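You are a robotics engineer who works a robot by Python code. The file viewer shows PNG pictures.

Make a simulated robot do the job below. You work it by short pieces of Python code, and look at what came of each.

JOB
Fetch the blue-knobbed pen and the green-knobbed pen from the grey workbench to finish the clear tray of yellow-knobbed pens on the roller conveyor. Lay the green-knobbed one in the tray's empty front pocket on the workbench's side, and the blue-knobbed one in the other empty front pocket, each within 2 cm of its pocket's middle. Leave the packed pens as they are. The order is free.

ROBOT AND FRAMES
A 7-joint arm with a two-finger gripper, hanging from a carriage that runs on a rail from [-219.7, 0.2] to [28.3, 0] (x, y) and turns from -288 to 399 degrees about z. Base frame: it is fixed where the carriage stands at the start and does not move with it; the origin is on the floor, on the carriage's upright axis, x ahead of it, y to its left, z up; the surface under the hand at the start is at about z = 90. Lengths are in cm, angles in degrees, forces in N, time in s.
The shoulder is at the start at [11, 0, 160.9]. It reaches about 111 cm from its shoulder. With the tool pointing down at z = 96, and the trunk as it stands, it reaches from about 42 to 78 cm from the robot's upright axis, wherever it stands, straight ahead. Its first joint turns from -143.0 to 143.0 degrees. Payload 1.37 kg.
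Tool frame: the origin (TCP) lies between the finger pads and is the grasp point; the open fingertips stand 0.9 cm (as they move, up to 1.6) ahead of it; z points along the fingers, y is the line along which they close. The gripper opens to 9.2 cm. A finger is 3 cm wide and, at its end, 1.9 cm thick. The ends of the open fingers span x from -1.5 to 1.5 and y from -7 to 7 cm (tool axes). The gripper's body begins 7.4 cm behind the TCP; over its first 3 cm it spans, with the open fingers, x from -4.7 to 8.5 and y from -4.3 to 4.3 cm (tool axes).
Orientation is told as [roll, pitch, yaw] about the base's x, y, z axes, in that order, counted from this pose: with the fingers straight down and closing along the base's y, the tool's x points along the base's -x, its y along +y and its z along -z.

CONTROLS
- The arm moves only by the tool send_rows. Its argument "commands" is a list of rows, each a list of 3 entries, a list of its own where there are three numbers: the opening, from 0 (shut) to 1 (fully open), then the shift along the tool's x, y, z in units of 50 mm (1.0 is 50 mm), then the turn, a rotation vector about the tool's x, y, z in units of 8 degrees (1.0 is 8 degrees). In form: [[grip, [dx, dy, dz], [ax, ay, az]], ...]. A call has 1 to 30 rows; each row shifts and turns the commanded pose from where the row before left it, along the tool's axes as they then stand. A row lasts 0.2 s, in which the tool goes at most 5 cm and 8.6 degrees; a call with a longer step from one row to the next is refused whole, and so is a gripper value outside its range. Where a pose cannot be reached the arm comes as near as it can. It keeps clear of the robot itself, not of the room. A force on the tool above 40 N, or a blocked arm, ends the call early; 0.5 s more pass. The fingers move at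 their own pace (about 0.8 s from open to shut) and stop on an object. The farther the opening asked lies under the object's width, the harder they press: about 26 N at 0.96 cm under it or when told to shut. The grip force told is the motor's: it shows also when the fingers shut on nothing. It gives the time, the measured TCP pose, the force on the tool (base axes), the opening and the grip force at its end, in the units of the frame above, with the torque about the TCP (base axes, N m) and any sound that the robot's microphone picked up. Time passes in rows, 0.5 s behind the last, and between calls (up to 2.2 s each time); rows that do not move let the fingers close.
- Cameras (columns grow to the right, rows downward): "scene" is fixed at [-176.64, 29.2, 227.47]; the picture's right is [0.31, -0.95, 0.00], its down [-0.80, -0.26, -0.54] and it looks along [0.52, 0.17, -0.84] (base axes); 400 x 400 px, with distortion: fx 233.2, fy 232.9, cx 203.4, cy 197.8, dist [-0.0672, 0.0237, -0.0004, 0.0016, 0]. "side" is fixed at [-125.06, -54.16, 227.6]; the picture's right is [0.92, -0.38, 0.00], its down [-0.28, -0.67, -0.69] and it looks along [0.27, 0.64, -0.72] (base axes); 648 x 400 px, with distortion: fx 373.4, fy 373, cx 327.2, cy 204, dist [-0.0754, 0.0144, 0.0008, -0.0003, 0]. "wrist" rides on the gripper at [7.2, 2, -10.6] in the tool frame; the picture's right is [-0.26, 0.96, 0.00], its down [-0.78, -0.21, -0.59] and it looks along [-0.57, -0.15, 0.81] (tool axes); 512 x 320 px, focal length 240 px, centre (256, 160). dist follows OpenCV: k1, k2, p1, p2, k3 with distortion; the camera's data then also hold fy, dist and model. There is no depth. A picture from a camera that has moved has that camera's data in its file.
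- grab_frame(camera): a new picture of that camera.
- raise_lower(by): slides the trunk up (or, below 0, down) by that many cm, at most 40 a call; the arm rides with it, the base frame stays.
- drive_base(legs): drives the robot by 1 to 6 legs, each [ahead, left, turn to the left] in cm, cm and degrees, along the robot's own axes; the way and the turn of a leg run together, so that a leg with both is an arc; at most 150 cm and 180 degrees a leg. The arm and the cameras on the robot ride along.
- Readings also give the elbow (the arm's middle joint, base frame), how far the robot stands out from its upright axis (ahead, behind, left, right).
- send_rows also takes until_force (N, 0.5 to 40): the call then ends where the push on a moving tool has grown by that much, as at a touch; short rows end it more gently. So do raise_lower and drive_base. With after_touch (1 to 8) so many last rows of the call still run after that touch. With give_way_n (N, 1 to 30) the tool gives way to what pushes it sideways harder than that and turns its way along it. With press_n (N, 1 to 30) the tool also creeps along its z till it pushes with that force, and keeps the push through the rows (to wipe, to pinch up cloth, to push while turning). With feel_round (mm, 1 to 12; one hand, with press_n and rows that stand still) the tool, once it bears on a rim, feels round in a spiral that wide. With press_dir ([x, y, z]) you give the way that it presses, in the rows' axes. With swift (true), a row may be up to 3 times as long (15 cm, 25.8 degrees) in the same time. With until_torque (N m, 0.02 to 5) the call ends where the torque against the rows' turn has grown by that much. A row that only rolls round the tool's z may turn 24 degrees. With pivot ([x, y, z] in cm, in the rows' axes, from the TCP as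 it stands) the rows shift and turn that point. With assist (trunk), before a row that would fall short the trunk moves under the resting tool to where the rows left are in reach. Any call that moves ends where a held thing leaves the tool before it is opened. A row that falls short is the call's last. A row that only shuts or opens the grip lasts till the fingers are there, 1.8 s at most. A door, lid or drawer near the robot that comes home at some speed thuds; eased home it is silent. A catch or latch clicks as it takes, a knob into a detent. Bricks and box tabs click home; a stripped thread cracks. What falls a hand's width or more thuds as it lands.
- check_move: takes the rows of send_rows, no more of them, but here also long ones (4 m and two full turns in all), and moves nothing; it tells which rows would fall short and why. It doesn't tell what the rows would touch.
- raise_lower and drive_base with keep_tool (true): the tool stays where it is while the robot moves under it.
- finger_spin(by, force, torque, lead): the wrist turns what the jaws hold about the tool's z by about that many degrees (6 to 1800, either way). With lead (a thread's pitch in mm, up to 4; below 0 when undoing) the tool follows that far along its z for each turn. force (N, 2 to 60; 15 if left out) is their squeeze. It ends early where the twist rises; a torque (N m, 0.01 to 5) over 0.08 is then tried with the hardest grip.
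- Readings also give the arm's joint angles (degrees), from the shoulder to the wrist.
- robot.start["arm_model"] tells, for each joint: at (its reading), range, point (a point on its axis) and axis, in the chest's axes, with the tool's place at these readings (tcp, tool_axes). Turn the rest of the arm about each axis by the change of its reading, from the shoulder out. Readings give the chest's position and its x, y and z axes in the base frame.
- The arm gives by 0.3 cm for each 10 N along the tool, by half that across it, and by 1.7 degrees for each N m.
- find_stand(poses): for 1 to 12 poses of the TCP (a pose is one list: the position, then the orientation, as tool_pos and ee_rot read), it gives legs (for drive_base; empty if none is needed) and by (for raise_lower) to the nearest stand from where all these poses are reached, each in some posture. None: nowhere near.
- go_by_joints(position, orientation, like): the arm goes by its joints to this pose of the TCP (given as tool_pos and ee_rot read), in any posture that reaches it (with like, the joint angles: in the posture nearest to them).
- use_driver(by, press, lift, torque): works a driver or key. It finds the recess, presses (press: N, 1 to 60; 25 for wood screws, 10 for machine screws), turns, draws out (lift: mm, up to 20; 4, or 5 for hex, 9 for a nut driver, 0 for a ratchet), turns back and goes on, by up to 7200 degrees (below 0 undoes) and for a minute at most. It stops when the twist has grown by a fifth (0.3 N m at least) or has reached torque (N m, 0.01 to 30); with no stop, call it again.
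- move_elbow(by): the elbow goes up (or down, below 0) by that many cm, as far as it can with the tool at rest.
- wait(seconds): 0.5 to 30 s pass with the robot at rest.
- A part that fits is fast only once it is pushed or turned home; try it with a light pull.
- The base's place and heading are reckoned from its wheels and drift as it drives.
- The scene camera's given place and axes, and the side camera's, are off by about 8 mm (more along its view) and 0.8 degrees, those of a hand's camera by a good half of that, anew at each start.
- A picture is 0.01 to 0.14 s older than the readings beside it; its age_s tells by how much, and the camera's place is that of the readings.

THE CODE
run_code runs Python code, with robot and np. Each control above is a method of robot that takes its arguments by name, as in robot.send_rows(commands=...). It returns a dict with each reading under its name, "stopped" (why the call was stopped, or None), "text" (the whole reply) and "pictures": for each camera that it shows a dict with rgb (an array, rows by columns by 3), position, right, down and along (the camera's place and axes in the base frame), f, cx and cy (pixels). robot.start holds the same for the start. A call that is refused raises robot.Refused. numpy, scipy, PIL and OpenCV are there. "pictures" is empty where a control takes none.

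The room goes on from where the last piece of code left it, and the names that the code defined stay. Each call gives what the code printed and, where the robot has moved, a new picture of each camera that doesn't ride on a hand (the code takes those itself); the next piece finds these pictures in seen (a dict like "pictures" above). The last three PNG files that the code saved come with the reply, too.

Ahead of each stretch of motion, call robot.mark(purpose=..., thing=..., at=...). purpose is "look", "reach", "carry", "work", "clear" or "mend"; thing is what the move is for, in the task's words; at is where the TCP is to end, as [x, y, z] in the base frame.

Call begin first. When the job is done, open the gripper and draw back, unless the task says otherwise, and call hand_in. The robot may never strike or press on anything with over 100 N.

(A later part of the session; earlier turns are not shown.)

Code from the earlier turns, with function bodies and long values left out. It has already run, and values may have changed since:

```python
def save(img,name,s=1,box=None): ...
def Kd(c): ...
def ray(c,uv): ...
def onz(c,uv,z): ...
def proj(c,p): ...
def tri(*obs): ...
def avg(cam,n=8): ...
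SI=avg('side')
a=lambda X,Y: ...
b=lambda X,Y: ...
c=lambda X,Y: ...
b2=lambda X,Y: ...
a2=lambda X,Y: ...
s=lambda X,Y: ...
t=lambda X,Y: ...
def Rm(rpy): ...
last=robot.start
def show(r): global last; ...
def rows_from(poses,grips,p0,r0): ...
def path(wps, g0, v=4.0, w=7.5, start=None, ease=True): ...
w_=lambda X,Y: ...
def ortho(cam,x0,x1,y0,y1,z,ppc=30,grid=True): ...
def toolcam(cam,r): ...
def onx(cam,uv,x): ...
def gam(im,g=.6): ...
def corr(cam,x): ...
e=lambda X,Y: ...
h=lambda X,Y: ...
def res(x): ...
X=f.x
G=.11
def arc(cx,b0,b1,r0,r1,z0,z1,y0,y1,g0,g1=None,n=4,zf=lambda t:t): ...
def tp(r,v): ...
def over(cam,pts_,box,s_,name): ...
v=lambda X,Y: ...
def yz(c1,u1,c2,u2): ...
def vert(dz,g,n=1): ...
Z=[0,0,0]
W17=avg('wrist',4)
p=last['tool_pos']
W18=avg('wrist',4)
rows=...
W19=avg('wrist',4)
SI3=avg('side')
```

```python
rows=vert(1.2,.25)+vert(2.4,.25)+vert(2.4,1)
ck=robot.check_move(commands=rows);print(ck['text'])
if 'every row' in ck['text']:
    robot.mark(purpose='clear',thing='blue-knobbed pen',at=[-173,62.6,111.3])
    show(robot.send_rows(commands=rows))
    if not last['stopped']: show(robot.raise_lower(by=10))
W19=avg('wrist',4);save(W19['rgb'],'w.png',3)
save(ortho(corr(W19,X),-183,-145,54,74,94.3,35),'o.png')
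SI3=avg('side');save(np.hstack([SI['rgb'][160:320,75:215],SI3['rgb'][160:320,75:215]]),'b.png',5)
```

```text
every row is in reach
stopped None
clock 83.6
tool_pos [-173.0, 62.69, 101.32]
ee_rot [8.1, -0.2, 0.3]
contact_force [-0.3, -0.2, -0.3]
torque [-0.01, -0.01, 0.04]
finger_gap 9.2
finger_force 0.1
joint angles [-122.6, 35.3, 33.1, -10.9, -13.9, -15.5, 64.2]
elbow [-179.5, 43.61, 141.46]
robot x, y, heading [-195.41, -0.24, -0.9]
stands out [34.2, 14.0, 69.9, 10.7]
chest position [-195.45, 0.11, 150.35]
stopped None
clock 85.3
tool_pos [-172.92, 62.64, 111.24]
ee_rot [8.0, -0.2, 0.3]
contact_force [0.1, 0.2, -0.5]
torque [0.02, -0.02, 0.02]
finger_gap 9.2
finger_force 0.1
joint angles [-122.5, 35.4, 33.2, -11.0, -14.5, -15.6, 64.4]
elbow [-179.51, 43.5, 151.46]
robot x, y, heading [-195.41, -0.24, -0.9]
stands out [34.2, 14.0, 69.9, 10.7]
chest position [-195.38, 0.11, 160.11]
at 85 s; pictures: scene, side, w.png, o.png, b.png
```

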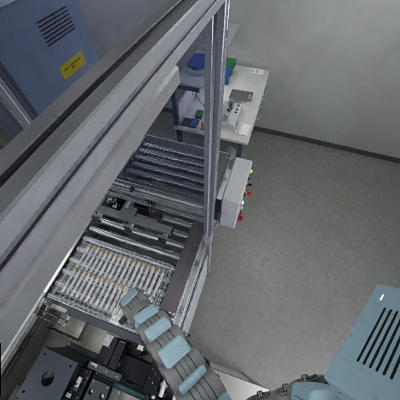

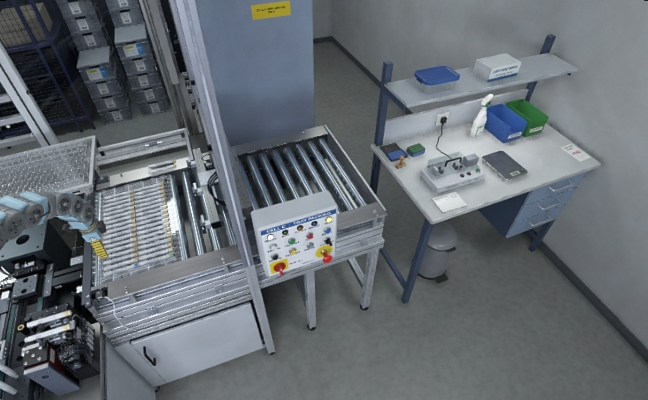

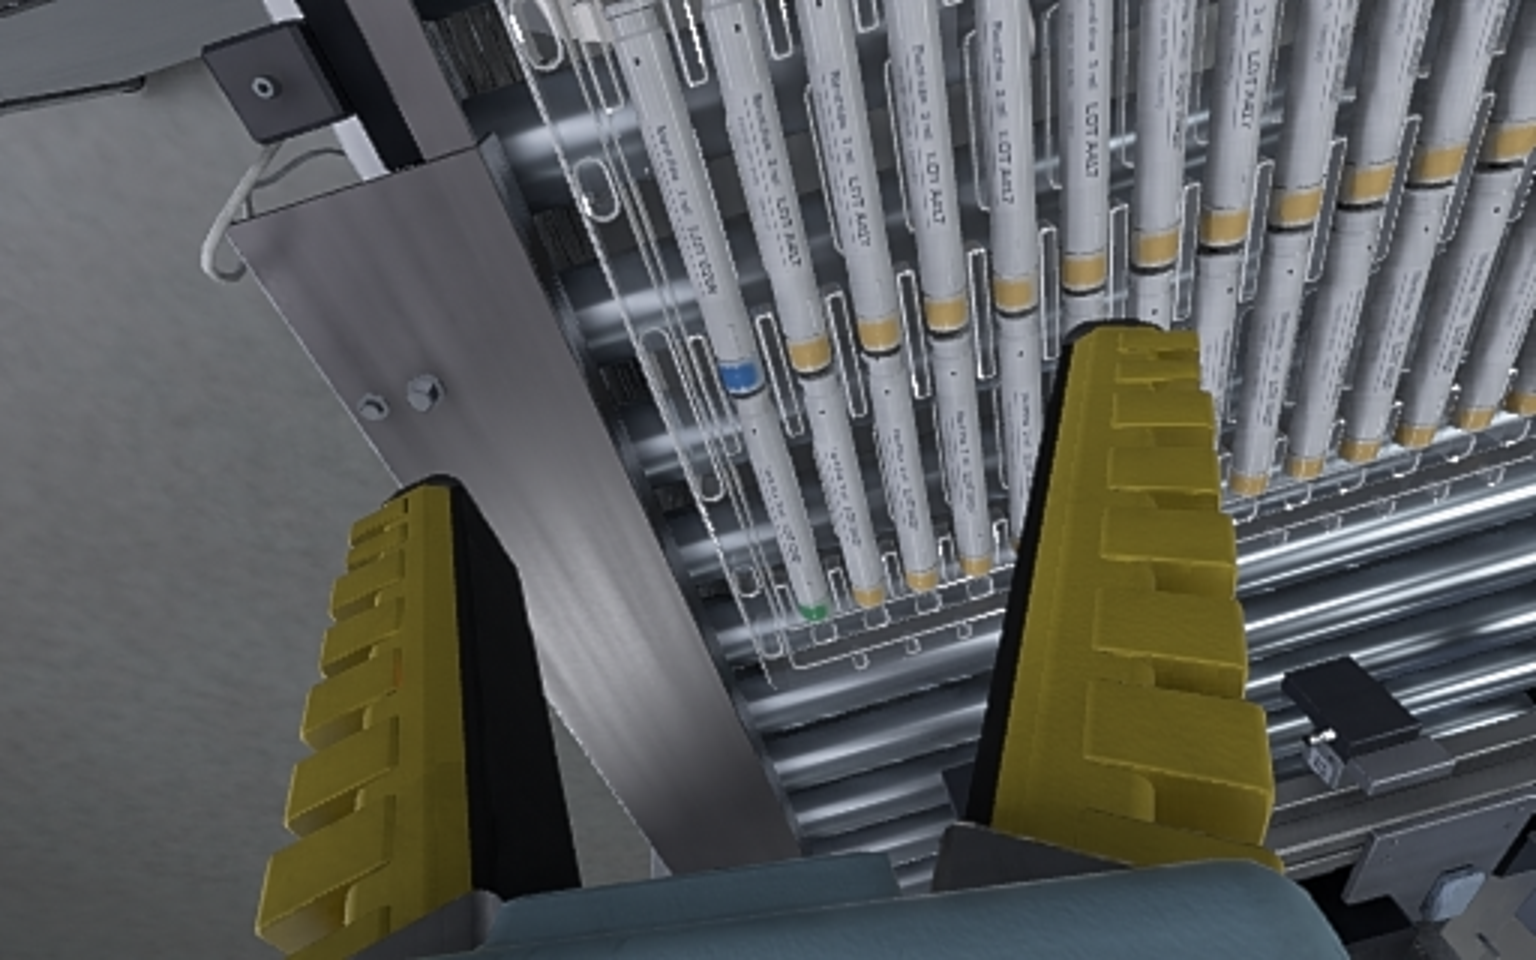

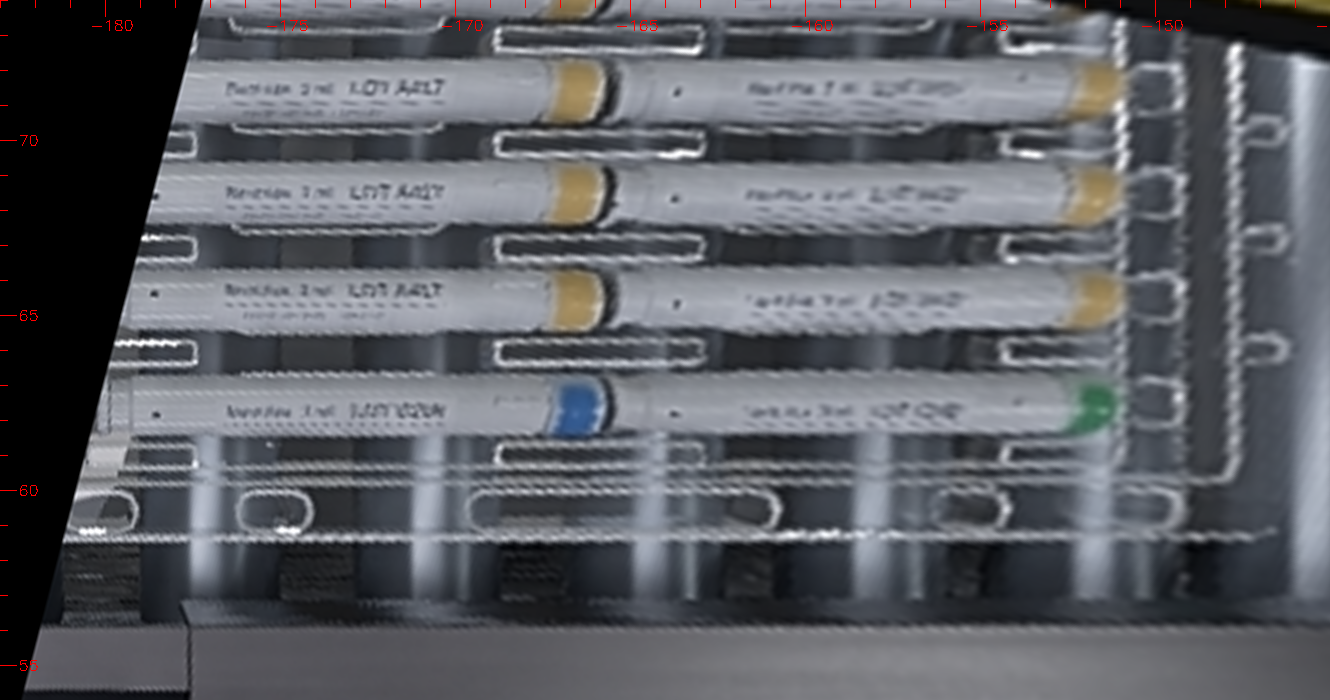

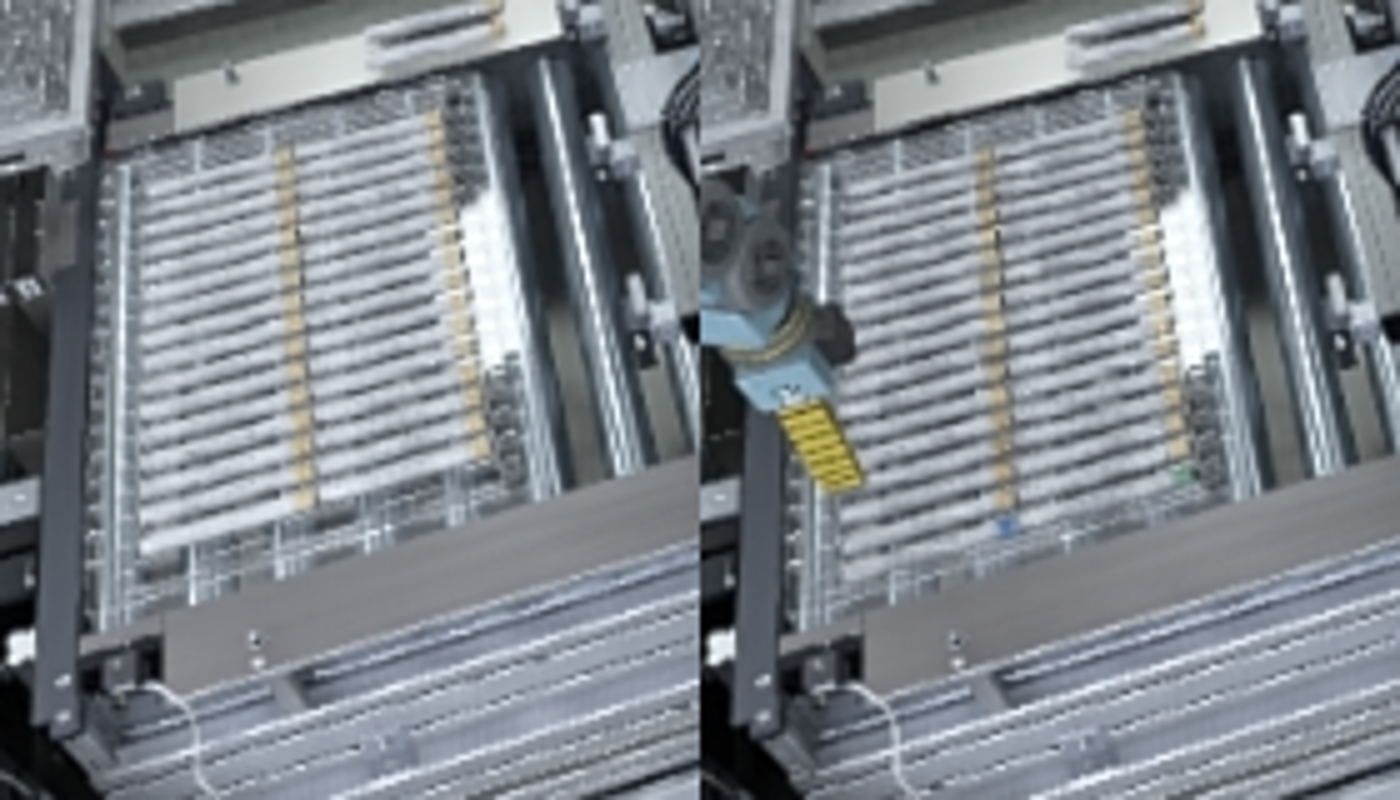

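Request:
hand_in()

```text
Handed in.
```

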